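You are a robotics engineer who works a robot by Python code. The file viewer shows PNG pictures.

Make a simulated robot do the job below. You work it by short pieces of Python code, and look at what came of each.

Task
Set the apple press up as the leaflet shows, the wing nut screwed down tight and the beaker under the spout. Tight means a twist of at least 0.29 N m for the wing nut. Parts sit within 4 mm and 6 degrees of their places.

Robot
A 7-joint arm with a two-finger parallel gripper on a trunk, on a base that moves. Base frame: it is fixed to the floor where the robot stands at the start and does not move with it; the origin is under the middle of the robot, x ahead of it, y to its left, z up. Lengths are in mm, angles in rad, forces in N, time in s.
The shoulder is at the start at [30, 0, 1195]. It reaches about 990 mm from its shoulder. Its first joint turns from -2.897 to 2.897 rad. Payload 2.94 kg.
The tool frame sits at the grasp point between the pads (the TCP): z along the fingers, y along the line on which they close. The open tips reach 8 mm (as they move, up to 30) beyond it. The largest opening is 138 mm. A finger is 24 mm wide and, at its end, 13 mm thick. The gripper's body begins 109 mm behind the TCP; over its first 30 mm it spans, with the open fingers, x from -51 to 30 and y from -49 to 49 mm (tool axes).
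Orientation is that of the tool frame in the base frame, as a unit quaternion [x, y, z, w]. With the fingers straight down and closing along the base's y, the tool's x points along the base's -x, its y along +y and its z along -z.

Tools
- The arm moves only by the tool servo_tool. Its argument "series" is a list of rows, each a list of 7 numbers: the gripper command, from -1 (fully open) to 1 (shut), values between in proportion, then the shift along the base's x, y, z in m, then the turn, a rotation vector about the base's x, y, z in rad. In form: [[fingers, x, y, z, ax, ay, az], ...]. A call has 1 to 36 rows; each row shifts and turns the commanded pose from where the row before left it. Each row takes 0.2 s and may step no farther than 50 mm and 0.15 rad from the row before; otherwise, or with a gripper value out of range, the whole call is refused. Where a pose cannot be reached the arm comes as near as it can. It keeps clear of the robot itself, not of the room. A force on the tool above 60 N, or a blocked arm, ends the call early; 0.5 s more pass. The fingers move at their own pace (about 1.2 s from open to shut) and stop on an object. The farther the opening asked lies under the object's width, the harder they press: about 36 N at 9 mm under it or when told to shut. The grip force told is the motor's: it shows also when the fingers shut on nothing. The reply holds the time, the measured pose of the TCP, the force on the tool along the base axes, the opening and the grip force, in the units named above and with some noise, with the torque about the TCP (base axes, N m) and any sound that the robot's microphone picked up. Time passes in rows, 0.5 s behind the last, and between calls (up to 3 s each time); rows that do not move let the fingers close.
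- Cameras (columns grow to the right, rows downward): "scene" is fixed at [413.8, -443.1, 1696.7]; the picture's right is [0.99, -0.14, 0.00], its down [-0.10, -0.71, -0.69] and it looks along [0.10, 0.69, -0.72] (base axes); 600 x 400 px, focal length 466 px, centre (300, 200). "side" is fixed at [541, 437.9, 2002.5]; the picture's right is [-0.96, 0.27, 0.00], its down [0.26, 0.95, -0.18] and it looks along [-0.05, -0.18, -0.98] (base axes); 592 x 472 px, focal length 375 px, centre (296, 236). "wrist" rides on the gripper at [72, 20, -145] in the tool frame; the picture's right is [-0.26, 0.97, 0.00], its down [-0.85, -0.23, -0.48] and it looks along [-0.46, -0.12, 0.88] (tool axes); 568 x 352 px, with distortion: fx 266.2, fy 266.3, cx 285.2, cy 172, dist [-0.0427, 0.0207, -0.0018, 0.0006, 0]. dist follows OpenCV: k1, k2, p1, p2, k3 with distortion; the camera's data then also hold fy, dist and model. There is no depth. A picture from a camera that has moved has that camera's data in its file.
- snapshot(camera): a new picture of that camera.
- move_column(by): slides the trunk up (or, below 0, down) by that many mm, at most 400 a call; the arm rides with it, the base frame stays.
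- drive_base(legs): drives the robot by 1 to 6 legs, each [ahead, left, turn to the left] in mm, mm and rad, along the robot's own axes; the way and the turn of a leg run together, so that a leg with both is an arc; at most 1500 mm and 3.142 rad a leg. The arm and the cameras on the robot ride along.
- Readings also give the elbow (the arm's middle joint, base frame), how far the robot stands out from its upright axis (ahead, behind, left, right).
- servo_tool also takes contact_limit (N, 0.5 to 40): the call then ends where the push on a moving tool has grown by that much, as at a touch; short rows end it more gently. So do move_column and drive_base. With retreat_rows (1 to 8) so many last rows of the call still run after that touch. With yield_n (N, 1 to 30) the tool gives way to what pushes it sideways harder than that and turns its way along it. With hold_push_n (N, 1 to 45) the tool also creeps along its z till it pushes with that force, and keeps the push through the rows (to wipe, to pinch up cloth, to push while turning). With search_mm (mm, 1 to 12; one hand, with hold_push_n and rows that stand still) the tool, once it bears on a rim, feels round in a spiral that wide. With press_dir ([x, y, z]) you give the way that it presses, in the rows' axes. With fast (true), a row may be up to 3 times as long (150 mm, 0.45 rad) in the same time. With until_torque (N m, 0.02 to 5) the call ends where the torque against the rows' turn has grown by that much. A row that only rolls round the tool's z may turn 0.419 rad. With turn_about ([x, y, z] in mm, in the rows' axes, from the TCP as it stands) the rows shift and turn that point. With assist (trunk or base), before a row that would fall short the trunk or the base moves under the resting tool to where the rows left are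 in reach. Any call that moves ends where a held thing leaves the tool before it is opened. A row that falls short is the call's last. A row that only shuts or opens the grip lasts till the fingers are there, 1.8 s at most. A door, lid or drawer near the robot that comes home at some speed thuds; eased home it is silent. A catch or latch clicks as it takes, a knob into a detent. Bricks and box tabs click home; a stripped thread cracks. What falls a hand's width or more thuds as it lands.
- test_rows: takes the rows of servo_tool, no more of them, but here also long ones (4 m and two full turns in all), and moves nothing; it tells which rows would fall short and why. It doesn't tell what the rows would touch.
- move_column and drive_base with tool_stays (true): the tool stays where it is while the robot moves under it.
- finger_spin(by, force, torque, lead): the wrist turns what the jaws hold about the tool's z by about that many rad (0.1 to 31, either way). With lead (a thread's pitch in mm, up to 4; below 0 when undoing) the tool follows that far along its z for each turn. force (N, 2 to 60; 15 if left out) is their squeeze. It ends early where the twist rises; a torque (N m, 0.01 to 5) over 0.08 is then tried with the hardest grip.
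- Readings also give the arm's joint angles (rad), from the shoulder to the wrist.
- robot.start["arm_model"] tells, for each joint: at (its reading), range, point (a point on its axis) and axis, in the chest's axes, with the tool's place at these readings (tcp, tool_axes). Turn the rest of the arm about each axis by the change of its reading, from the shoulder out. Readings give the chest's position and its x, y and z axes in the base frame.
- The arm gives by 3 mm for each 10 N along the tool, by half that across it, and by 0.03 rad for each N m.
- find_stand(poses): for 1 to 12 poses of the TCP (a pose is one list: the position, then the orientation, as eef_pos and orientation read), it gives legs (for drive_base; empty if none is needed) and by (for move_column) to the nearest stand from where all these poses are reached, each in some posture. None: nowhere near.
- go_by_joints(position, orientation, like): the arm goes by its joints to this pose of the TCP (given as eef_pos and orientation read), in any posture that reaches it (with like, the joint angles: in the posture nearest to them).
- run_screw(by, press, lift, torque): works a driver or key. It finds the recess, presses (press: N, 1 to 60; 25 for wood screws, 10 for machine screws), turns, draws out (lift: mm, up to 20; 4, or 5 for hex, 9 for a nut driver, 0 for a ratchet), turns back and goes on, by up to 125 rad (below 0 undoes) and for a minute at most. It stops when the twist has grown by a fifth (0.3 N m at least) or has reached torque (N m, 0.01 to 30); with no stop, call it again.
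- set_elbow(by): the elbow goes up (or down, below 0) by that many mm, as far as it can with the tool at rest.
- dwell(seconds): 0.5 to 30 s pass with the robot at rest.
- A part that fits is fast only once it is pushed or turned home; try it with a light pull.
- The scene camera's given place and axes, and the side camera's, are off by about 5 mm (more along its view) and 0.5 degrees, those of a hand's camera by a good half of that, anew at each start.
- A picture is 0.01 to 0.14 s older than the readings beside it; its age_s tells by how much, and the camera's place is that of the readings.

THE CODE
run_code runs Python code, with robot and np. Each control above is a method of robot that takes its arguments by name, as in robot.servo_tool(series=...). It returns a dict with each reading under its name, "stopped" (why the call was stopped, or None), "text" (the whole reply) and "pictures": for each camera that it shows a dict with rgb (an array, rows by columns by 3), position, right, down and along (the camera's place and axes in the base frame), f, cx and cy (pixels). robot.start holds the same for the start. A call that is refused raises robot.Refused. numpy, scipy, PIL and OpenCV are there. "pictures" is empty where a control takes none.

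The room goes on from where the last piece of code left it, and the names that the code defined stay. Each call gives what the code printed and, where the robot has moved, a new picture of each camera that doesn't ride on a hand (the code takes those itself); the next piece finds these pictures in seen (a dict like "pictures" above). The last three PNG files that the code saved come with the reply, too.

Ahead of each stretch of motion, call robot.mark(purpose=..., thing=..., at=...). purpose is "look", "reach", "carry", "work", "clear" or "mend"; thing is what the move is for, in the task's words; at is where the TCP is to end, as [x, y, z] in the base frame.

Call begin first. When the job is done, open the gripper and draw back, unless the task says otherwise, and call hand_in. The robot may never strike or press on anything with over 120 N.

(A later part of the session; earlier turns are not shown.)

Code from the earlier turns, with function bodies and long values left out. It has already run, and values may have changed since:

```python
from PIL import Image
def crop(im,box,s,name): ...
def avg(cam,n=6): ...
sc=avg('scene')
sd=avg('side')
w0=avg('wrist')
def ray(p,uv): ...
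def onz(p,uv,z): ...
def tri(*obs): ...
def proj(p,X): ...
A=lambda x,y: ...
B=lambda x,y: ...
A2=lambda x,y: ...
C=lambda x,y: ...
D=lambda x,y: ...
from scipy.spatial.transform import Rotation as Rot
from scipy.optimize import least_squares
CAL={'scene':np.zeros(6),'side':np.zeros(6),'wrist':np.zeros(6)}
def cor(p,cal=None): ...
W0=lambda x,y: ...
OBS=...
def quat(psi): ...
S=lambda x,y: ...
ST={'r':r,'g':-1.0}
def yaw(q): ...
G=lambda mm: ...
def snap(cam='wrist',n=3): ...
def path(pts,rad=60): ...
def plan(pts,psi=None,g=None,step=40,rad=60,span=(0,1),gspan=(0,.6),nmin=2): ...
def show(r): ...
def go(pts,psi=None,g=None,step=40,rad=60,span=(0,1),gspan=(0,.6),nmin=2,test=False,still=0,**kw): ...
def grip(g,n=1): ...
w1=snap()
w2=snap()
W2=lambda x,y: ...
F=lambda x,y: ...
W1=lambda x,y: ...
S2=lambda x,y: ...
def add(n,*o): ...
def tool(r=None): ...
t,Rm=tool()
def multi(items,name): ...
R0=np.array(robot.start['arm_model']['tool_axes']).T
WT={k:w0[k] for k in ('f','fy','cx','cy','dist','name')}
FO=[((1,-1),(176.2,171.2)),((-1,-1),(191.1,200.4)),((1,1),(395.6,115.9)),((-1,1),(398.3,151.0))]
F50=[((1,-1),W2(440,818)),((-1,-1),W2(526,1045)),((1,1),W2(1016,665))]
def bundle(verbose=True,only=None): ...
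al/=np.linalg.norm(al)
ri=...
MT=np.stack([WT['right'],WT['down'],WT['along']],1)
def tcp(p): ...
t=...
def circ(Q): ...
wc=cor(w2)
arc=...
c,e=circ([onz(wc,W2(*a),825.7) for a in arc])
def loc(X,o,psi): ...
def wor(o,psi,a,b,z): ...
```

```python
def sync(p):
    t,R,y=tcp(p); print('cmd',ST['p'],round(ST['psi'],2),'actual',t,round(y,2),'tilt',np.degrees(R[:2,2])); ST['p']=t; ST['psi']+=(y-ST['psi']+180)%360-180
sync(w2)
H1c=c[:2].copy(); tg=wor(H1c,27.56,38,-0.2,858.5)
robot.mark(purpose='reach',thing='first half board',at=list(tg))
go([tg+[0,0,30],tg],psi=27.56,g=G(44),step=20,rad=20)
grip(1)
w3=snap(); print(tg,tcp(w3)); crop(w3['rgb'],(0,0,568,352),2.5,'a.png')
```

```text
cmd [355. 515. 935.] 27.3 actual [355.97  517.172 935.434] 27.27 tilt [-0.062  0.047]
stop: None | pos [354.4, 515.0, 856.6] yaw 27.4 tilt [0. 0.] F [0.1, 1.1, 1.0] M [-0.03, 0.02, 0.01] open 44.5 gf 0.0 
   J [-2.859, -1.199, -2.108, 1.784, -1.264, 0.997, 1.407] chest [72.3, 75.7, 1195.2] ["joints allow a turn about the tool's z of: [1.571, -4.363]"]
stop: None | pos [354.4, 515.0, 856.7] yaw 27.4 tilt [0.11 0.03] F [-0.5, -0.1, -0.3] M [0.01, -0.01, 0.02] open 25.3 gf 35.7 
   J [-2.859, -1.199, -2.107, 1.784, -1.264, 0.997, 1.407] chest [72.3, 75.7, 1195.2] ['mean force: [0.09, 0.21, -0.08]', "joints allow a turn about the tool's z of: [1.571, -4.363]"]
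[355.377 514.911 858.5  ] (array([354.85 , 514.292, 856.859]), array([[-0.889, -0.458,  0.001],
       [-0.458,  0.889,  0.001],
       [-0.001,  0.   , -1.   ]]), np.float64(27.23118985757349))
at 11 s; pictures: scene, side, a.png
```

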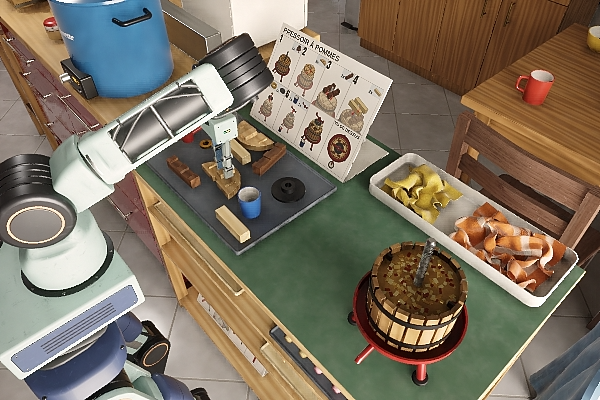

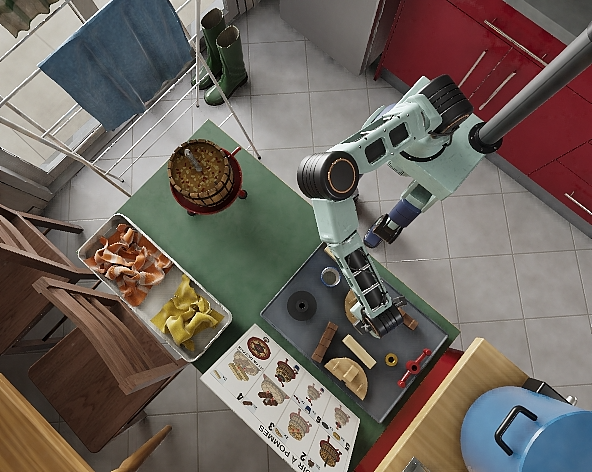

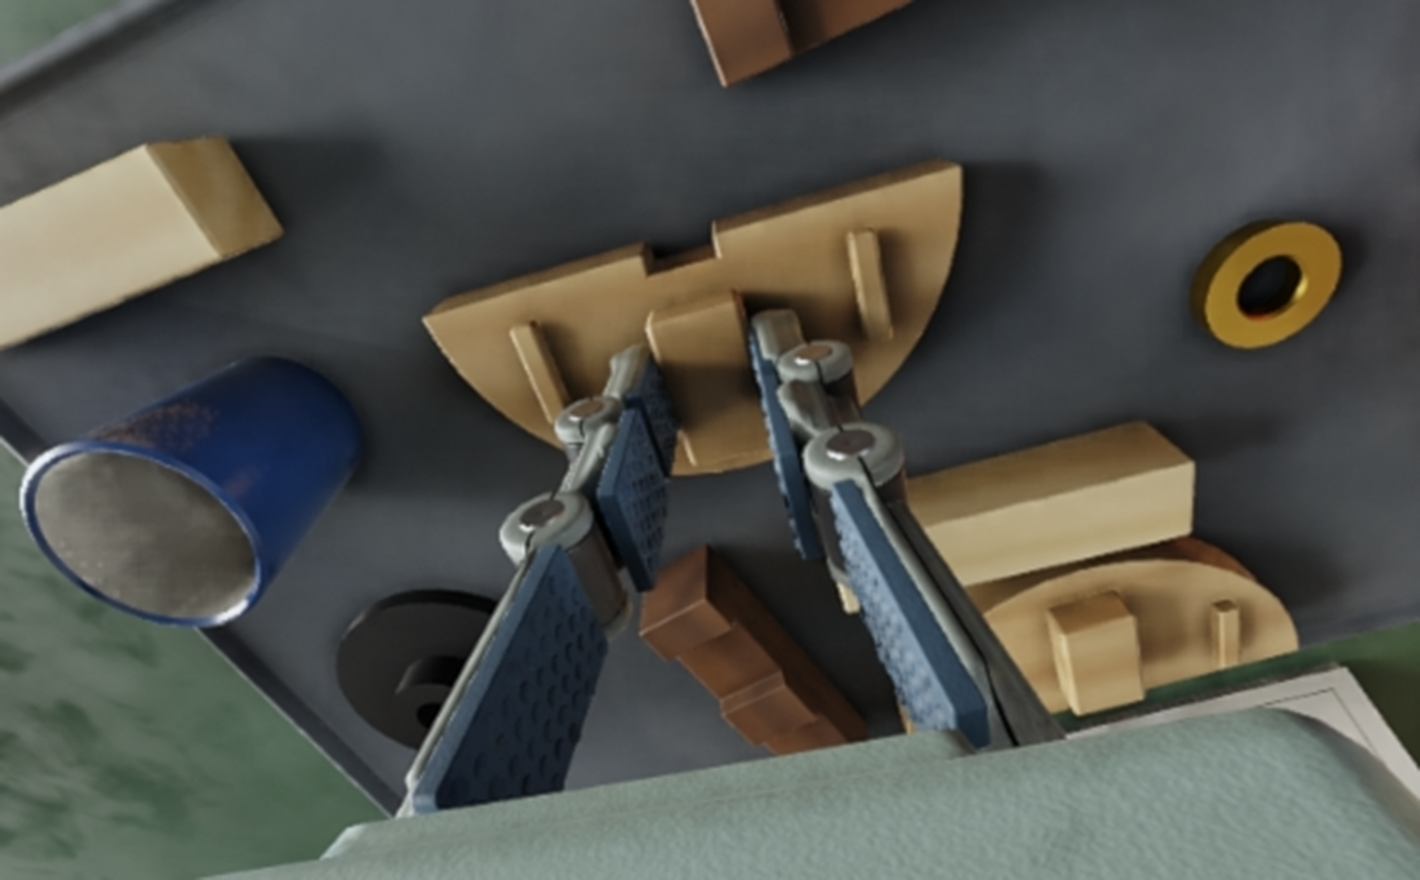

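```python
sync(w3)
add('washer',(w3,F(1275,285))); add('H2a',(w3,F(1299,649)))
PC=np.array([699.6,-0.7]); PSI=33.5
robot.mark(purpose='carry',thing='first half board',at=list(wor(PC,PSI,38,0,1033)))
go([ST['p']+[0,0,110],wor(PC,PSI,56,190,1095),wor(PC,PSI,50,0,1082)],psi=PSI,rad=[70,100],span=(.1,.8))
w4=snap(); print(tcp(w4)); crop(w4['rgb'],(0,0,568,352),2.5,'a.png')
```

```text
cmd [355.377 514.911 858.5  ] 27.56 actual [354.85  514.292 856.859] 27.23 tilt [0.046 0.036]
stop: None | pos [742.6, 27.1, 1081.8] yaw 33.8 tilt [0.08 0.14] F [0.0, -0.5, -1.1] M [-0.04, -0.01, 0.0] open 25.3 gf 35.1 
   J [-2.018, -1.171, -1.857, 0.916, -1.082, 1.6, -0.272] chest [72.3, 75.6, 1195.0] ["joints allow a turn about the tool's z of: [3.491, -2.793]"]
(array([ 742.643,   27.403, 1082.354]), array([[-0.83 , -0.558,  0.001],
       [-0.558,  0.83 ,  0.003],
       [-0.003,  0.002, -1.   ]]), np.float64(33.90708672805205))
at 16 s; pictures: scene, side, a.png
```

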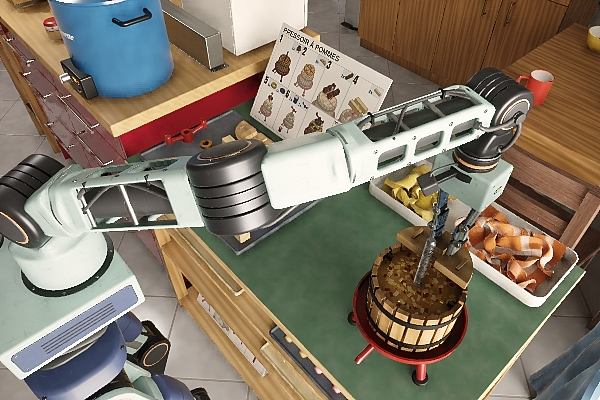

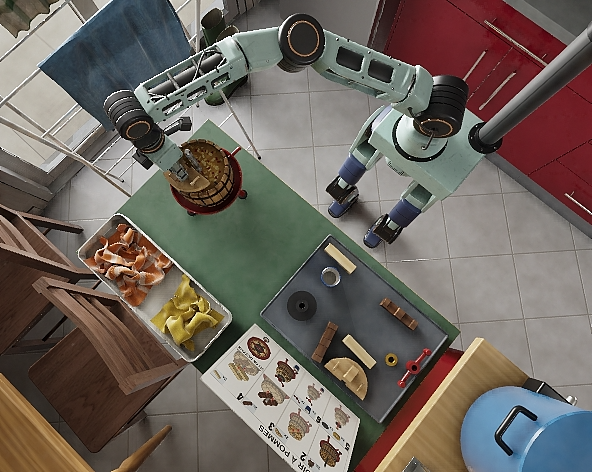

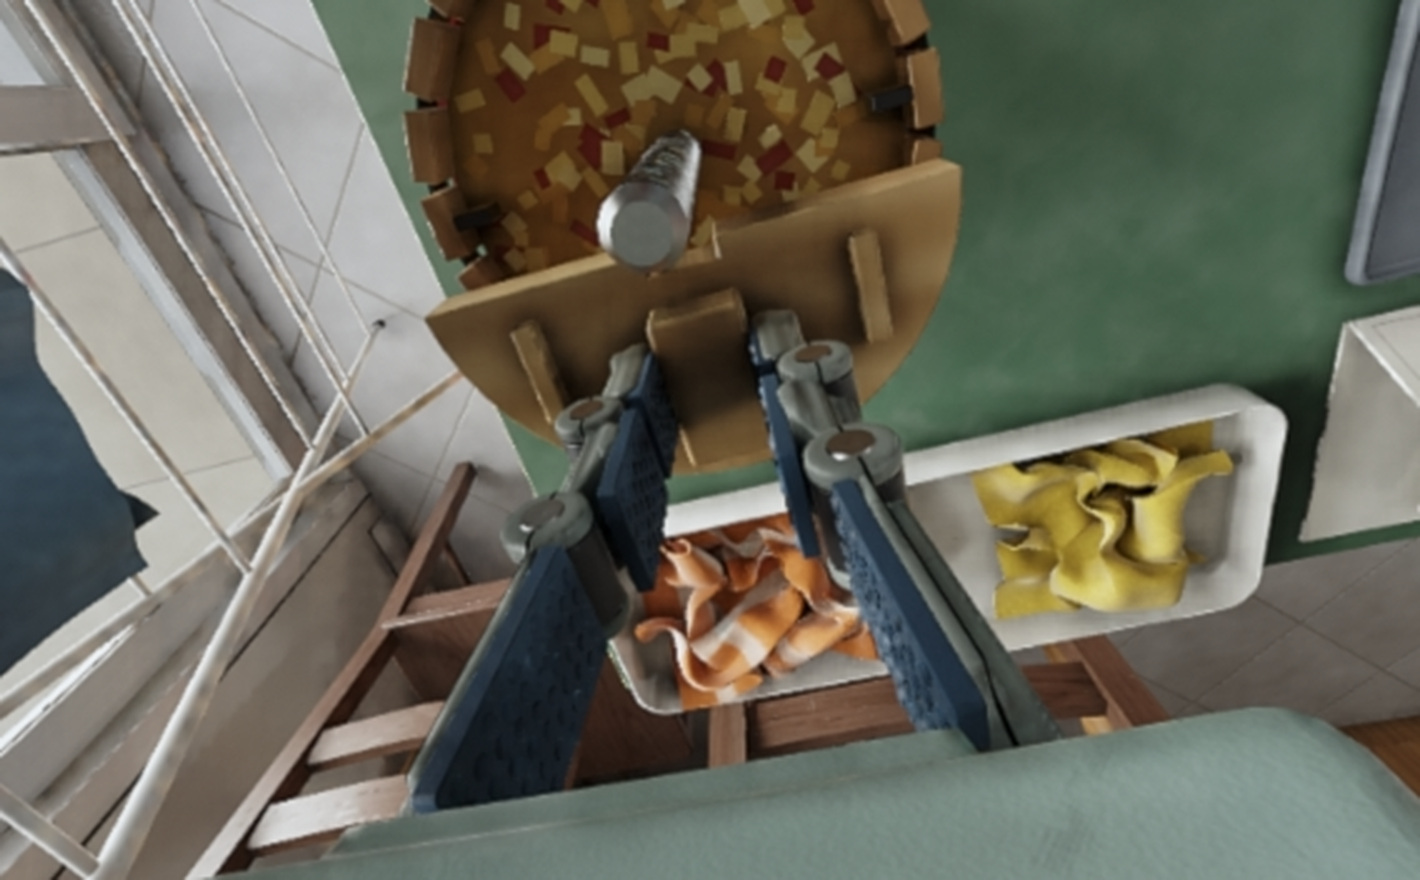

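```python
crop(w4['rgb'],(155,0,395,140),6,'a.png')
crop(w3['rgb'],(155,55,395,195),6,'b.png')
multi([(sc['rgb'],(365,232,475,325),7),(sd['rgb'],(163,135,235,203),9)],'c.png')
```

```text
at 16 s; pictures: a.png, b.png, c.png
```

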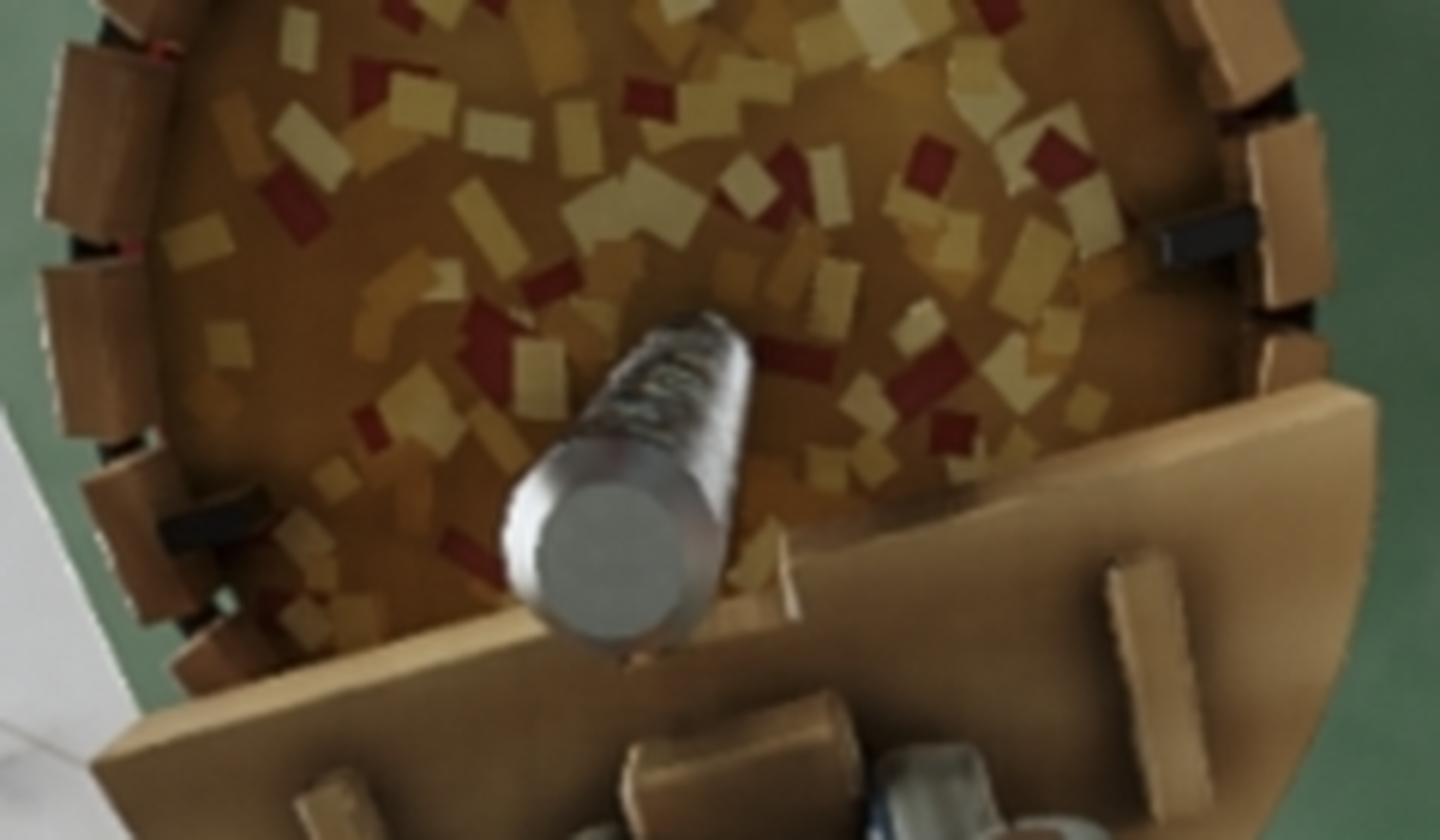

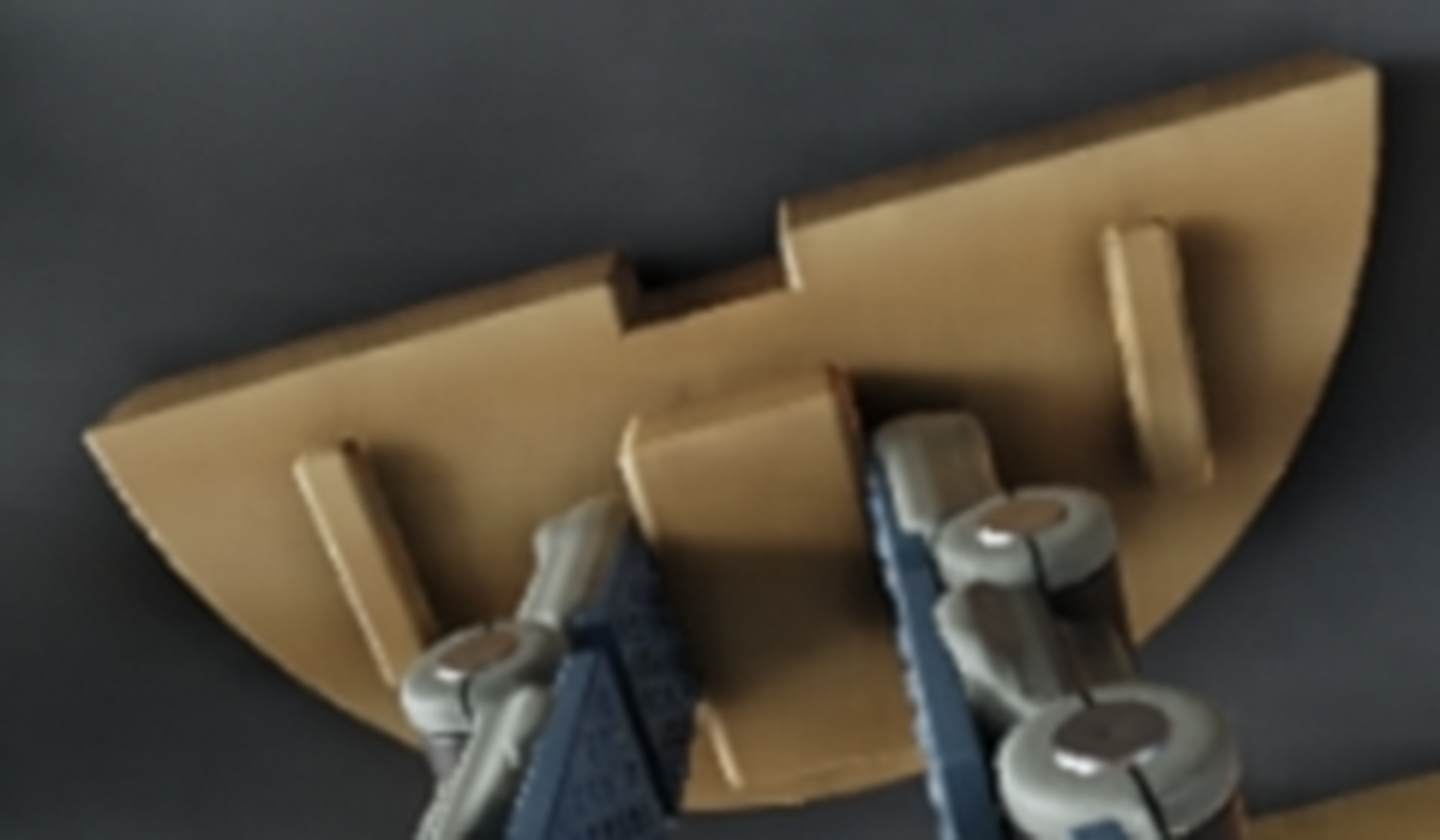

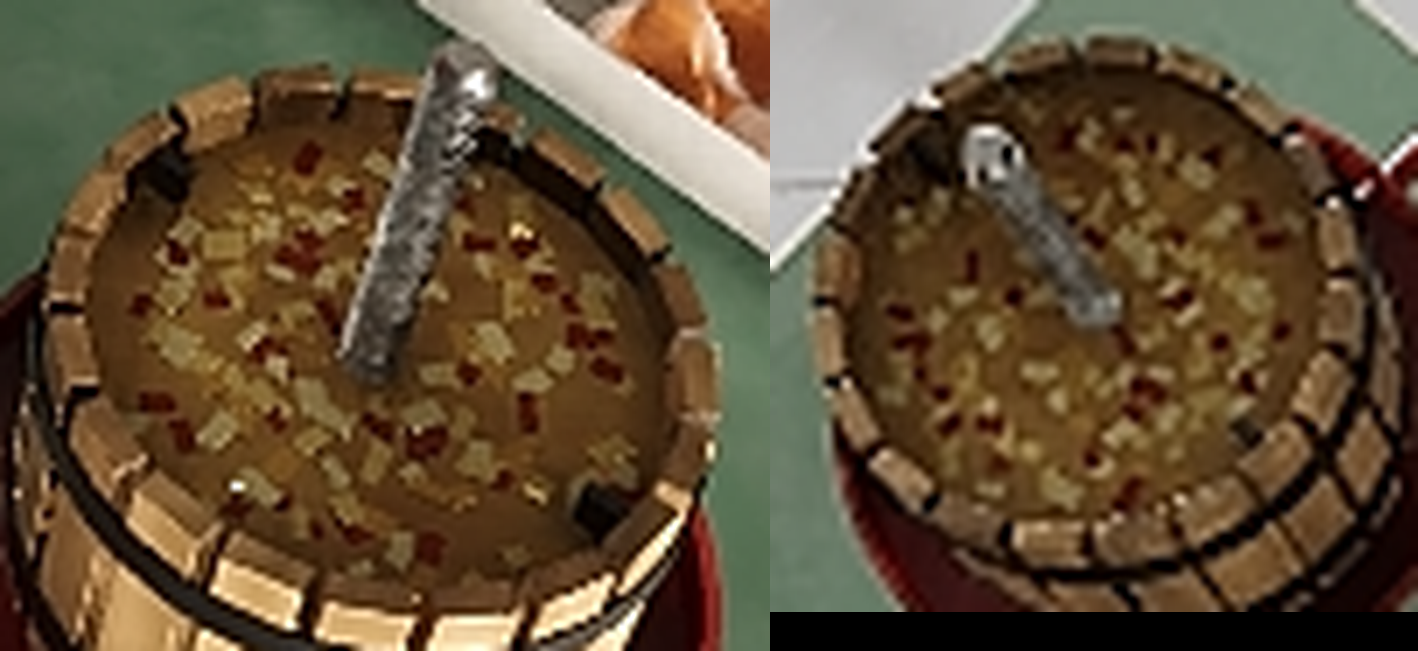

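```python
W4=lambda x,y:(155+x/6,y/6); W3=lambda x,y:(155+x/6,55+y/6); C2=lambda x,y:(365+x/7,232+y/7); D2=lambda x,y:(163+(x-770)/9,135+y/9)
for n,a,b,c_ in [('k1',(930,165),(216,298),(1221,342)),('k2',(1062,158),(178,253),(1248,381)),('k3',(648,100),(262,350),(1182,296)),('k4',(372,428),(469,373),(1015,296)),('k5',(953,432),(353,198),(1093,458))]:
    add(n,(w4,W4(*a)),(sc,C2(*b)),(sd,D2(*c_)))
OBS['top']=[(w4,W4(611,561)),(sc,C2(468,62)),(sd,D2(990,149))]
add('keyL',(w4,W4(1210,237)),(sc,C2(158,168)),(sd,D2(1245,432)))
add('keyR',(w4,W4(208,531)),(sc,C2(606,500)),(sd,D2(921,149)))
add('stL',(w4,W4(1294,212)),(sc,C2(137,141)),(sd,D2(1272,455)))
add('tray2',(w4,F(1347,283))); add('leafBR',(w4,F(1345,324)))
P=bundle(only=['k1','k2','k3','k4','k5','top','keyL','keyR','stL','tray2','leafBR','H1a','H1b','washer','H2a'])
wc=cor(w4)
print('rod R',circ([onz(wc,W4(*a),P['top'][2]-5) for a in [(502,540),(520,470),(545,625),(620,660),(700,615),(725,550),(690,465),(610,432)]]))
print('rim in',circ([onz(wc,W4(*a),P['stL'][2]) for a in [(135,52),(108,235),(105,265),(122,435),(135,475),(1250,135),(1266,308),(1228,107),(1192,0)]]))
t3,R3,y3=tcp(w3); zt=(P['H1a'][2]+P['H1b'][2])/2
for n,a in [('cL',(82,436)),('cR',(1381,68)),('n2',(622,337)),('n3',(795,290)),('h1',(617,457)),('h2',(830,397))]:
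    print(n,loc(onz(cor(w3),W3(*a),zt+(12.8 if n[0]=='h' else 0)),t3,y3))
t4,R4,y4=tcp(w4)
for n,a in [('cL',(88,766)),('cR',(1379,400))]: print(n,loc(onz(cor(w4),W4(*a),zt+t4[2]-t3[2]),t4,y4))
for z in (806,808,810,812): print(z,loc(onz(cor(w3),W3(1328,46),z),t3,y3),loc(onz(cor(w3),W3(140,385),z),t3,y3))
```

```text
{'scene': array([ 0.864, -4.248, -0.562, -0.245,  0.411, -0.171]), 'side': array([ 1.537,  0.151,  9.699, -0.117,  0.082, -0.18 ]), 'wrist': array([-0.085,  0.234,  4.65 ,  0.198,  0.067, -0.013])} wrist sd [0.235 0.509 1.209 0.051 0.057 0.065] fing [11.47  68.915  7.617 25.093 28.572] [-0.3 -0.4 -0.  -0.4 -0.3  0.1 -0.9  0.2 -0.1  0.1  0.6  0.3 -0.6 -0.4 -0.   0.3  0.7]
tray2 [652.  433.3 808. ] [0.8 1.1 1.8] [1.2, 0.3, 0.4, 0.3, 0.8]
washer [301.5 668.  813.8] [0.6 1.3 2. ] [0.2, 0.1, 0.5, 0.2, 0.6]
H1a [290.9 564.7 824.6] [0.6 0.8 2.3] [0.3, 0.2, 0.0, 0.2]
H1b [359.  434.  824.4] [0.8 0.6 1.8] [0.2, 0.4, 0.4, 0.3, 0.2]
H2a [420.5 751.9 824.1] [0.9 1.4 1.7] [0.8, 0.5, 0.7, 0.4, 0.6]
top [ 701.1    0.  1106.6] [0.7 0.5 2.2] [0.7, 0.5, 0.7]
leafBR [674.2 456.7 803.1] [0.9 1.2 1.8] [0.2, 0.4, 0.8, 0.7, 0.3]
k1 [666.2  22.  986.9] [0.6 0.6 2.3] [0.5, 0.5, 0.4]
k2 [660.   37.6 987.8] [0.6 0.7 2.4] [1.0, 0.8, 0.4]
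k3 [ 669.2   -8.5 1003.6] [0.7 1.5 3. ] [7.4, 1.3, 6.5]
k4 [ 713.6  -31.  1019.4] [0.8 1.7 3.3] [4.7, 1.7, 12.1]
k5 [705.6  40.3 996.8] [2.6 1.7 4.2] [14.3, 1.5, 4.3]
keyL [662.1  58.1 996.9] [0.6 0.8 2.5] [0.6, 1.1, 1.0]
keyR [740.4 -57.2 998.1] [0.8 0.7 2.2] [0.9, 0.4, 1.1]
stL [656.4  66.6 998.8] [0.6 0.7 2.2] [0.4, 0.3, 0.4]
rod R (array([701.106,   0.009,   8.298]), np.float64(0.2873276998541723))
rim in (array([701.159,   0.409,  75.808]), np.float64(0.8584341791572285))
cL [-33.827 -73.319]
cR [-34.995  73.245]
n2 [-28.435 -10.307]
n3 [-28.462   9.392]
h1 [-19.404 -12.575]
h2 [-19.867  10.754]
cL [-33.632 -72.472]
cR [-34.779  73.114]
806 [-35.127  73.458] [-34.049 -73.097]
808 [-35.491  72.888] [-34.424 -72.14 ]
810 [-35.856  72.319] [-34.8   -71.183]
812 [-36.22  71.75] [-35.176 -70.225]
at 16 s; pictures: none, as the robot has not moved
```

```python
for n in ('k3','k4','k5'): del OBS[n]
P=bundle(only=['k1','k2','top','keyL','keyR','stL','tray2','leafBR','H1a','H1b','washer','H2a','H2b','spout','foot1'])
wc=cor(w4)
print('rod R',circ([onz(wc,W4(*a),P['top'][2]-5) for a in [(502,540),(520,470),(545,625),(620,660),(700,615),(725,550),(690,465),(610,432)]]))
print('rod base',circ([onz(wc,W4(*a),986) for a in [(645,335),(670,315),(705,310),(735,325),(753,358)]]))
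d=P['keyL']-P['keyR']; print((P['keyL']+P['keyR'])/2,np.degrees(np.arctan2(d[1],d[0]))-90)
a,b=onz(wc,W4(1210,237),998),onz(wc,W4(208,531),998); d=a-b; print((a+b)/2,np.degrees(np.arctan2(d[1],d[0]))-90)
for a in [(1160,232),(1168,268),(1252,205),(1260,240),(160,522),(168,557),(250,505),(260,535)]: print(loc(onz(wc,W4(*a),998),P['top'],34))
print('spout',loc(P['spout'],P['top'],34))
```

```text
{'scene': array([ 1.205, -3.574,  1.821, -0.206,  0.378, -0.183]), 'side': array([ 0.322,  0.428, 12.71 , -0.159,  0.154, -0.258]), 'wrist': array([-0.148,  0.283,  4.605,  0.22 ,  0.088, -0.036])} wrist sd [0.235 0.508 1.205 0.051 0.057 0.065] fing [11.478 68.943  7.656 25.101 28.625] [-0.3 -0.3  0.  -0.4 -0.4  0.  -0.9  0.2  0.   0.1  0.7  0.3 -0.6 -0.4 -0.   0.3  0.7]
tray2 [651.6 433.8 807.7] [0.9 1.1 1.8] [1.2, 0.3, 0.4, 0.4, 0.9]
washer [301.3 668.1 813.7] [0.6 1.3 2. ] [0.2, 0.1, 0.5, 0.2, 0.6]
H1a [290.8 564.8 824.4] [0.6 0.8 2.3] [0.3, 0.2, 0.1, 0.2]
H1b [358.9 434.1 824.4] [0.8 0.6 1.8] [0.2, 0.2, 0.4, 0.2, 0.2]
H2a [420.2 751.8 824.3] [1.  1.4 1.7] [0.8, 0.5, 0.7, 0.5, 0.7]
H2b [502.3 629.9 825.3] [1.2 1.  2. ] [0.2, 0.4, 0.3, 0.1]
top [ 701.1    0.3 1105.9] [0.7 0.4 2.1] [0.2, 0.1, 0.5]
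spout [579.4 -81.5 876.3] [1.1 1.  2.3] [0.3, 0.2, 1.1]
foot1 [611.4  45.1 801.7] [1.2 1.1 2.3] [0.4, 0.2, 0.7]
leafBR [673.7 457.3 802.8] [0.9 1.2 1.8] [0.2, 0.4, 0.8, 0.7, 0.3]
k1 [666.1  22.4 985.9] [0.6 0.6 2.3] [0.1, 0.3, 0.2]
k2 [659.8  38.1 986.6] [0.6 0.6 2.3] [0.6, 0.5, 0.2]
keyL [661.9  58.6 995.8] [0.6 0.8 2.4] [0.4, 1.2, 0.8]
keyR [740.  -56.8 998.4] [0.8 0.6 2.1] [0.3, 0.1, 0.4]
stL [656.2  67.2 997.4] [0.6 0.7 2.2] [0.1, 0.1, 0.4]
rod R (array([701.28 ,  -0.054,   8.352]), np.float64(0.28950903068988154))
rod base (array([700.671,   0.912,   8.403]), np.float64(0.10597465031072772))
[700.976   0.927 997.071] 34.070261836719595
[701.14    0.776 998.   ] 34.08196308211467
[-1.999 63.633]
[ 2.416 63.973]
[-2.079 75.418]
[ 2.191 75.882]
[ -2.492 -74.824]
[  2.155 -75.795]
[ -1.243 -61.88 ]
[  2.84  -62.176]
spout [-146.595    0.283]
at 16 s; pictures: none, as the robot has not moved
```

```python
PC=np.array([701.0,0.6]); PSI=34.07
sync(w4)
tg=wor(PC,PSI,38.3,0,1036)
robot.mark(purpose='carry',thing='first half board',at=list(tg))
go([tg+[0,0,19]],psi=PSI-.45,step=12)
q=snap(n=1); sync(q); err=ST['p']-tg; print('err',loc(ST['p'],tg,PSI))
if np.hypot(*err[:2])<2.5:
    go([tg+[0,0,15],tg+[0,0,-4]],psi=PSI-.45,step=3,rad=1,contact_limit=4)
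w5=snap(); print(tcp(w5)); crop(w5['rgb'],(130,20,430,230),4.5,'a.png')
```

```text
cmd [ 741.294   26.897 1082.   ] 33.5 actual [ 742.643   27.403 1082.354] 33.91 tilt [0.053 0.197]
stop: None | pos [733.1, 22.0, 1055.2] yaw 33.8 tilt [0.08 0.14] F [0.8, -0.1, -1.1] M [0.02, 0.02, -0.04] open 25.3 gf 35.8 
   J [-1.958, -1.185, -1.861, 1.026, -1.091, 1.538, -0.236] chest [72.5, 75.7, 1195.0] ["joints allow a turn about the tool's z of: [3.316, -2.793]"]
cmd [ 732.726   22.056 1055.   ] 33.62 actual [ 731.796   22.753 1054.612] 33.92 tilt [-0.042  0.129]
err [-0.38   1.099]
stop: stopped in row 10: the force on the tool changed by as much as was asked; the commanded pose now lies on the row's line, as far along as the tool got | pos [733.3, 21.1, 1036.2] yaw 33.5 tilt [-0.03  0.11] F [0.2, 0.0, 0.1] M [-0.01, 0.03, 0.0] open 25.3 gf 35.6 
   J [-1.957, -1.206, -1.874, 1.044, -1.103, 1.508, -0.218] chest [72.3, 75.7, 1195.0] ["joints allow a turn about the tool's z of: [3.316, -2.793]", "stopped in row 10: the force on the tool changed by as much as was asked; the commanded pose now lies on the row's line, as far along as the tool got"]
(array([ 733.396,   22.061, 1036.175]), array([[-0.835, -0.55 ,  0.   ],
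       [-0.55 ,  0.835,  0.002],
       [-0.002,  0.002, -1.   ]]), np.float64(33.35735930200675))
at 19 s; pictures: scene, side, a.png
```

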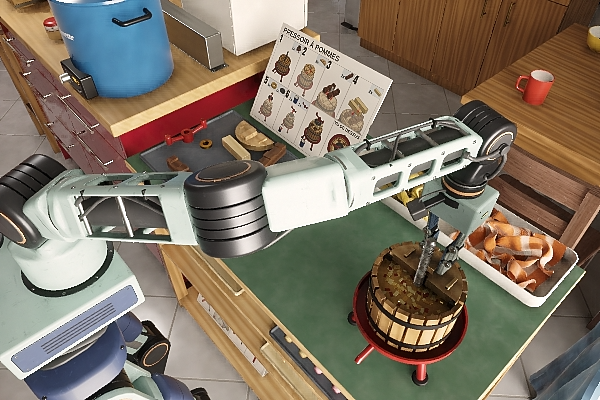

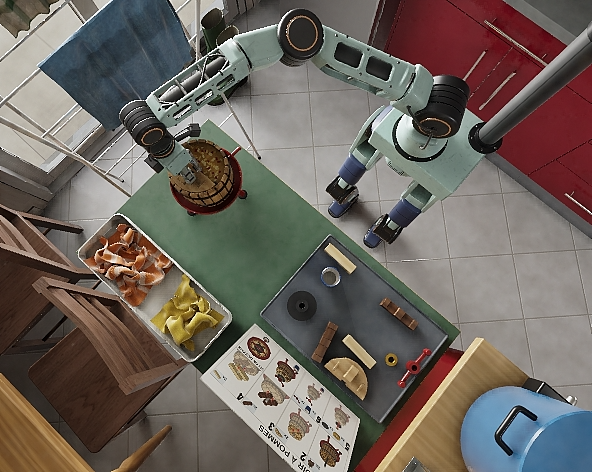

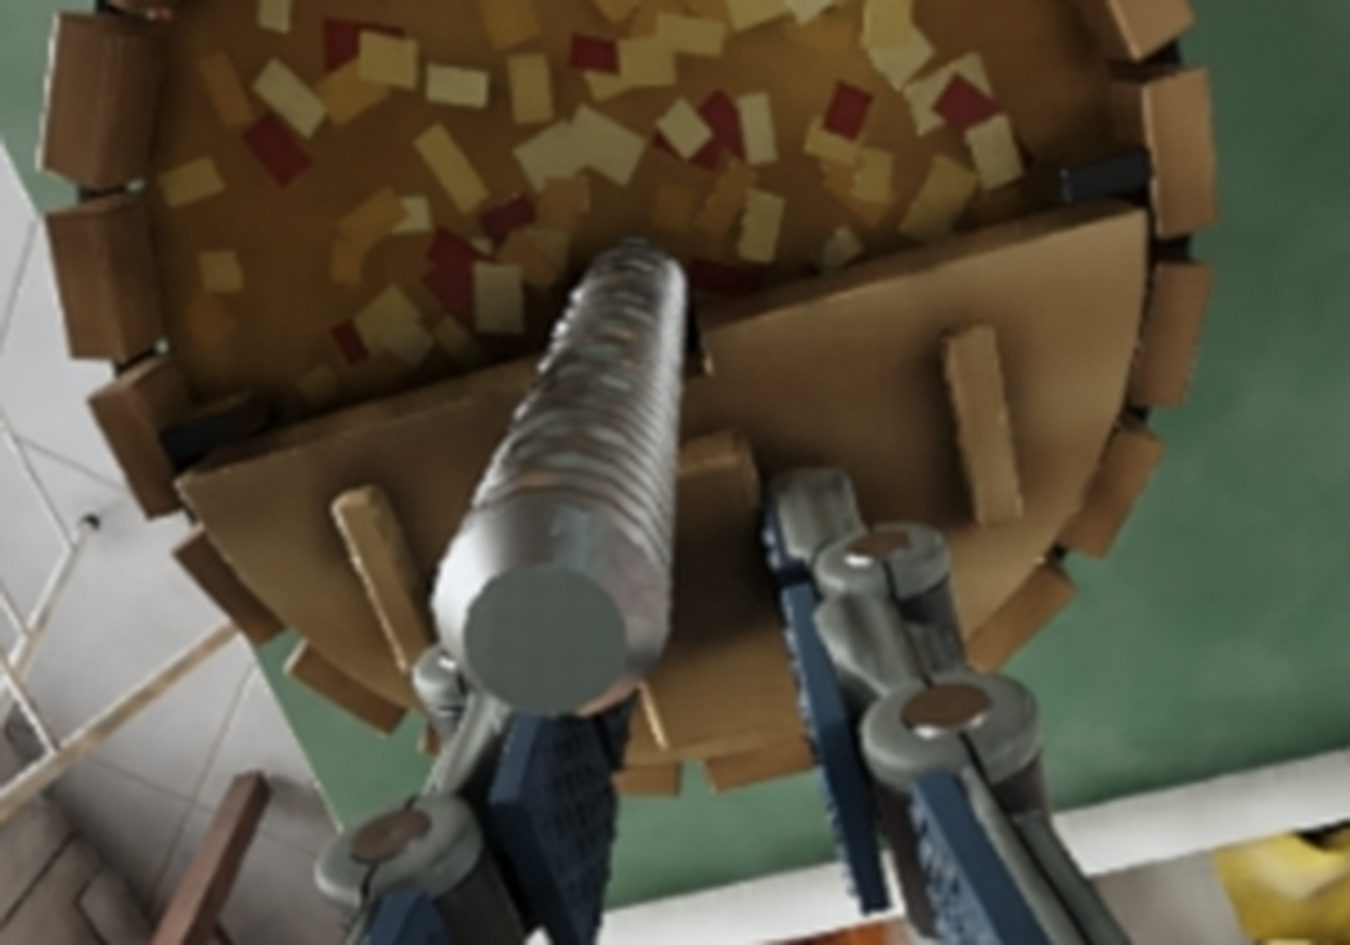

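```python
sync(w5)
W5=lambda x,y:(130+x/4.5,20+y/4.5)
add('top',(w5,W5(545,641))); add('k1',(w5,W5(847,111))); add('k2',(w5,W5(965,102))); add('keyL',(w5,W5(1108,176))); add('keyR',(w5,W5(205,436))); add('stL',(w5,W5(1183,152)))
robot.mark(purpose='clear',thing='first half board',at=list(ST['p']+[0,0,60]))
grip(G(44))
m=(P['H2a']+P['H2b'])/2; tg=wor(m,33.96,-34.3,0,857)
robot.mark(purpose='reach',thing='second half board',at=list(tg))
go([wor(PC,PSI,42,0,1100),wor(PC,PSI,50,200,1100),tg+[0,0,130],tg+[0,0,55]],psi=33.96,rad=[35,100,60])
w6=snap(); print(tcp(w6)); crop(w6['rgb'],(0,0,568,352),2.5,'a.png'); crop(w6['rgb'],(180,60,400,220),6,'b.png')
```

```text
cmd [ 733.3   21.1 1036.2] 33.46 actual [ 733.396   22.061 1036.175] 33.36 tilt [0.022 0.131]
stop: None | pos [733.2, 21.1, 1036.1] yaw 33.5 tilt [-0.03  0.11] F [0.3, 0.2, -0.1] M [-0.01, 0.03, 0.0] open 44.0 gf 0.0 
   J [-1.957, -1.206, -1.874, 1.044, -1.103, 1.508, -0.218] chest [72.3, 75.7, 1195.0] ['mean force: [0.03, 0.07, 0.13]', "joints allow a turn about the tool's z of: [3.316, -2.793]"]
Traceback (most recent call last):
  File "code22", line 9, in <module>
    go([wor(PC,PSI,42,0,1100),wor(PC,PSI,50,200,1100),tg+[0,0,130],tg+[0,0,55]],psi=33.96,rad=[35,100,60])
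    ~~^^^^^^^^^^^^^^^^^^^^^^^^^^^^^^^^^^^^^^^^^^^^^^^^^^^^^^^^^^^^^^^^^^^^^^^^^^^^^^^^^^^^^^^^^^^^^^^^^^^^
  File "code9", line 38, in go
    if 'every row is in reach' not in t: raise RuntimeError(t)
                                         ^^^^^^^^^^^^^^^^^^^^^
RuntimeError: would fall short: row 19, 20, 21, 22 (row 19: joint 1 at its end (1 is at the shoulder); short by 14.0 mm and 0.0 rad; another posture of the arm reaches the last pose; with assist the robot looks for a place from which the rows are in reach)
at 20 s; pictures: scene, side
```

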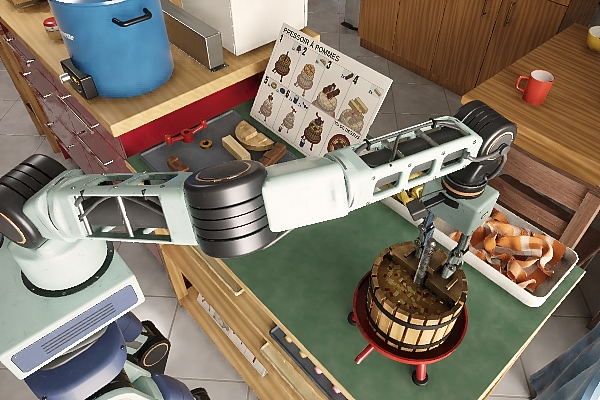

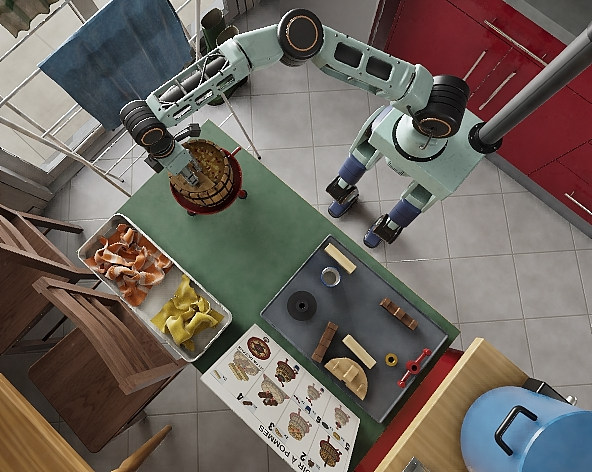

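```python
AM=robot.start['arm_model']
def fk(q,full=False):
    r=ST['r']; Cp=np.array(r['chest position']); CA=np.array(r['chest axes']).T
    R=np.eye(3); t=np.zeros(3); pts=[]
    for i in range(7):
        p=np.array(AM['point'][i]); a=np.array(AM['axis'][i]); a/=np.linalg.norm(a)
        pts.append(Cp+CA@(R@p+t))
        Ri=Rot.from_rotvec(a*(q[i]-AM['at'][i])).as_matrix(); t=R@(p-Ri@p)+t; R=R@Ri
    T=Cp+CA@(R@AM['tcp']+t); M=CA@R@np.array(AM['tool_axes']).T
    return (T,M,pts) if full else (T,M)
print(fk(ST['r']['joint angles']))
lo,hi=np.array(AM['range']).T
def ik(p,psi,like,w=2):
    Rt=Rot.from_quat(quat(psi))
    def f(q):
        T,M=fk(q); return np.r_[T-p,500*(Rot.from_matrix(M)*Rt.inv()).as_rotvec(),w*(q-like)]
    s=least_squares(f,np.clip(like,lo+.01,hi-.01),bounds=(lo,hi)); return s.x,np.abs(s.fun[:6]).max()
for pa in ([600,200,1150],[520,200,1200],[470,220,1220],[430,230,1240]):
    qa,e=ik(np.array(pa,float),34,np.array([-2.3,-.8,-1.9,1.6,-.9,1.4,.2]))
    for pb in ([420,600,1050],[400,450,1150],[380,350,1220]):
        qb,e2=ik(np.array(pb,float),34,np.array([-.3,.7,0,1.4,0,1.2,.3]))
        tr=np.array([fk(qa+(qb-qa)*s)[0] for s in np.linspace(0,1,21)]); d=np.array(pb)-pa; d=d/np.linalg.norm(d)
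        dev=np.linalg.norm(np.cross(tr-pa,d),axis=1).max()
        print(pa,qa,round(e,1),pb,qb,round(e2,1),'dev',round(dev),'mid',tr[10].round(),'zmin',tr[:,2].min().round())
```

```text
(array([ 733.339,   22.191, 1035.647]), array([[-0.834, -0.551,  0.001],
       [-0.551,  0.834,  0.002],
       [-0.002,  0.001, -1.   ]]))
[600, 200, 1150] [-1.975 -0.771 -1.832  1.519 -0.748  1.428  0.164] 0.0 [420, 600, 1050] [-0.42   0.745  0.012  1.255 -0.009  1.142  0.417] 0.0 dev 325 mid [ 490.  401. 1431.] zmin 1050.0
[600, 200, 1150] [-1.975 -0.771 -1.832  1.519 -0.748  1.428  0.164] 0.0 [400, 450, 1150] [-0.292  0.286 -0.     1.697  0.     1.159  0.275] 0.0 dev 226 mid [ 487.  309. 1374.] zmin 1150.0
[600, 200, 1150] [-1.975 -0.771 -1.832  1.519 -0.748  1.428  0.164] 0.0 [380, 350, 1220] [-0.23   0.007 -0.069  1.841  0.     1.294  0.146] 0.0 dev 166 mid [ 477.  247. 1352.] zmin 1150.0
[520, 200, 1200] [-1.731 -0.658 -1.551  1.713 -0.662  1.47   0.247] 0.0 [420, 600, 1050] [-0.42   0.745  0.012  1.255 -0.009  1.142  0.417] 0.0 dev 231 mid [ 463.  410. 1366.] zmin 1050.0
[520, 200, 1200] [-1.731 -0.658 -1.551  1.713 -0.662  1.47   0.247] 0.0 [400, 450, 1150] [-0.292  0.286 -0.     1.697  0.     1.159  0.275] 0.0 dev 152 mid [ 449.  318. 1329.] zmin 1150.0
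[520, 200, 1200] [-1.731 -0.658 -1.551  1.713 -0.662  1.47   0.247] 0.0 [380, 350, 1220] [-0.23   0.007 -0.069  1.841  0.     1.294  0.146] 0.0 dev 112 mid [ 436.  257. 1320.] zmin 1200.0
[470, 220, 1220] [-1.657 -0.683 -1.34   1.806 -0.662  1.531  0.396] 0.0 [420, 600, 1050] [-0.42   0.745  0.012  1.255 -0.009  1.142  0.417] 0.0 dev 198 mid [ 432.  418. 1347.] zmin 1050.0
[470, 220, 1220] [-1.657 -0.683 -1.34   1.806 -0.662  1.531  0.396] 0.0 [400, 450, 1150] [-0.292  0.286 -0.     1.697  0.     1.159  0.275] 0.0 dev 128 mid [ 418.  326. 1318.] zmin 1150.0
[470, 220, 1220] [-1.657 -0.683 -1.34   1.806 -0.662  1.531  0.396] 0.0 [380, 350, 1220] [-0.23   0.007 -0.069  1.841  0.     1.294  0.146] 0.0 dev 97 mid [ 406.  266. 1313.] zmin 1220.0
[430, 230, 1240] [-1.624 -0.725 -1.174  1.858 -0.659  1.605  0.522] 0.0 [420, 600, 1050] [-0.42   0.745  0.012  1.255 -0.009  1.142  0.417] 0.0 dev 179 mid [ 403.  423. 1340.] zmin 1050.0
[430, 230, 1240] [-1.624 -0.725 -1.174  1.858 -0.659  1.605  0.522] 0.0 [400, 450, 1150] [-0.292  0.286 -0.     1.697  0.     1.159  0.275] 0.0 dev 113 mid [ 389.  332. 1316.] zmin 1150.0
[430, 230, 1240] [-1.624 -0.725 -1.174  1.858 -0.659  1.605  0.522] 0.0 [380, 350, 1220] [-0.23   0.007 -0.069  1.841  0.     1.294  0.146] 0.0 dev 87 mid [ 379.  272. 1314.] zmin 1220.0
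at 20 s; pictures: none, as the robot has not moved
```

```python
robot.mark(purpose='reach',thing='second half board',at=list(tg))
go([wor(PC,PSI,40,0,1095),wor(PC,PSI,35,75,1160),[515,205,1200]],psi=33.96,rad=[30,40])
qa=np.array(ST['r']['joint angles']); pb=np.array([405,480,1130.])
qb,e2=ik(pb,33.96,np.array([-.3,.5,0,1.6,0,1.2,.3]))
tr=np.array([fk(qa+(qb-qa)*s)[0] for s in np.linspace(0,1,11)]); print(qb,tr.round())
r=robot.go_by_joints(position=list(pb),orientation=list(quat(33.96)),like=list(qb)); ST['r']=r; show(r)
q=snap(); sync(q); w5b=q; crop(q['rgb'],(0,0,568,352),2.5,'a.png')
```

```text
stop: None | pos [513.6, 203.7, 1200.8] yaw 33.8 tilt [ 0.07 -0.22] F [-0.2, 0.3, 1.2] M [-0.01, -0.01, -0.02] open 44.0 gf 0.0 
   J [-1.733, -0.733, -1.47, 1.733, -0.731, 1.518, 0.332] chest [72.4, 75.6, 1195.4] ["joints allow a turn about the tool's z of: [3.142, -3.665]"]
[-0.317  0.373  0.008  1.631 -0.004  1.137  0.311] [[ 513.  204. 1200.]
 [ 506.  215. 1258.]
 [ 491.  234. 1303.]
 [ 474.  261. 1334.]
 [ 457.  295. 1347.]
 [ 443.  333. 1342.]
 [ 433.  371. 1320.]
 [ 427.  406. 1283.]
 [ 421.  436. 1236.]
 [ 414.  461. 1183.]
 [ 405.  480. 1130.]]
stop: None | pos [405.4, 479.7, 1130.4] yaw 34.0 tilt [0. 0.] F [0.2, 0.7, 0.3] M [0.0, -0.01, 0.0] open 44.0 gf 0.0 
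   J [-0.318, 0.374, 0.007, 1.632, -0.002, 1.136, 0.309] chest [72.1, 75.7, 1194.8] []
cmd [ 515.  205. 1200.] 33.96 actual [ 404.383  479.185 1130.839] 33.95 tilt [-0.162  0.087]
at 26 s; pictures: scene, side, a.png
```

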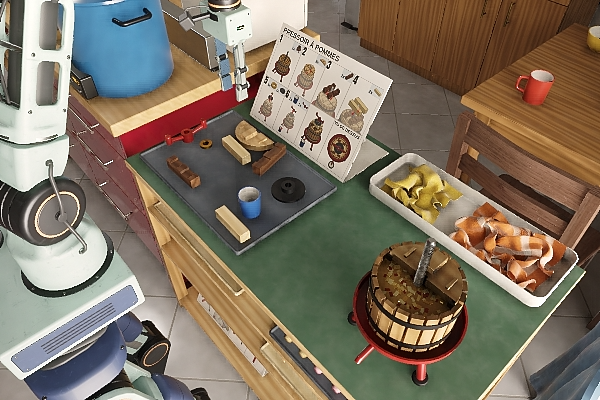

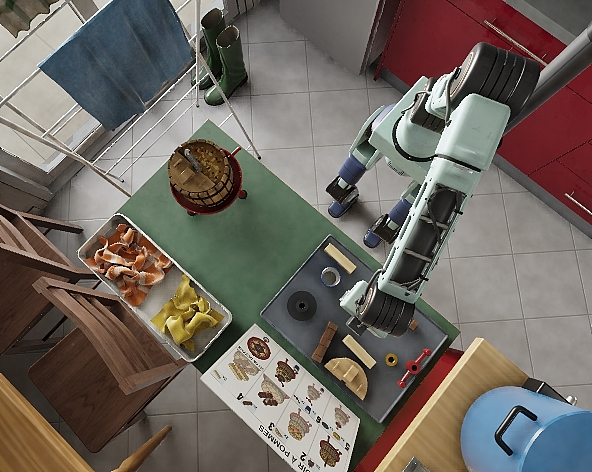

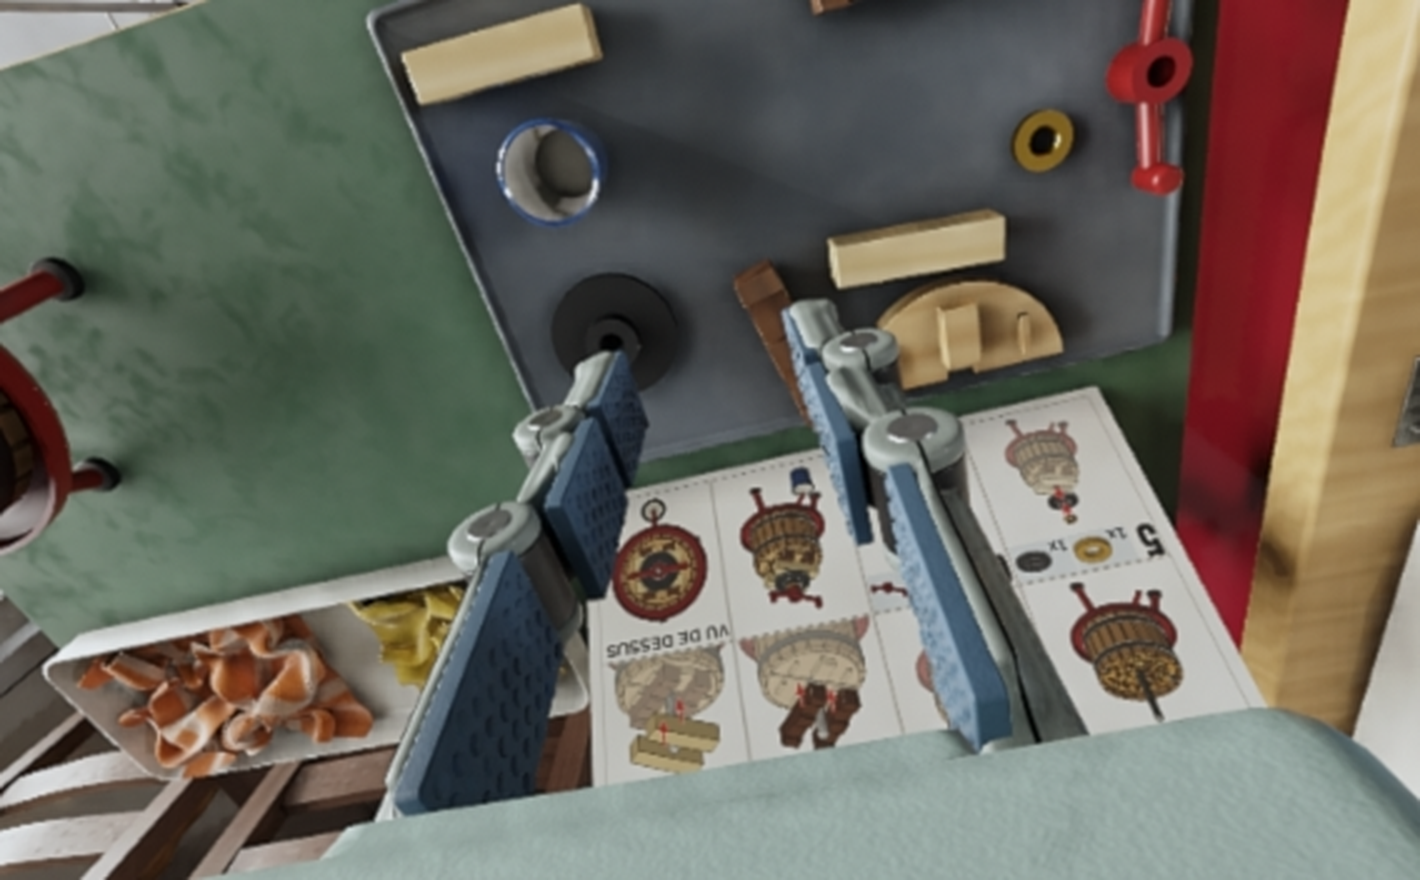

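```python
Image.fromarray(w5b['rgb']).crop((230,150,510,320)).resize((1400,850),Image.LANCZOS).rotate(180).save('c.png')
go([tg+[0,0,110],tg+[0,0,50]],psi=33.96,rad=60)
w6=snap(); sync(w6); crop(w6['rgb'],(0,0,568,352),2.5,'a.png'); crop(w6['rgb'],(160,40,400,200),6,'b.png')
```

```text
stop: None | pos [433.1, 672.5, 906.2] yaw 34.0 tilt [-0.11 -0.03] F [-0.2, 0.2, 0.0] M [0.0, 0.0, 0.02] open 44.0 gf 0.0 
   J [-0.461, 1.162, 0.019, 0.883, -0.019, 1.098, 0.463] chest [72.2, 75.6, 1194.8] ["joints allow a turn about the tool's z of: [2.793, -3.84]"]
cmd [432.806 671.662 907.   ] 33.96 actual [433.578 673.641 905.45 ] 33.89 tilt [-0.055  0.023]
at 29 s; pictures: scene, side, c.png, a.png, b.png
```

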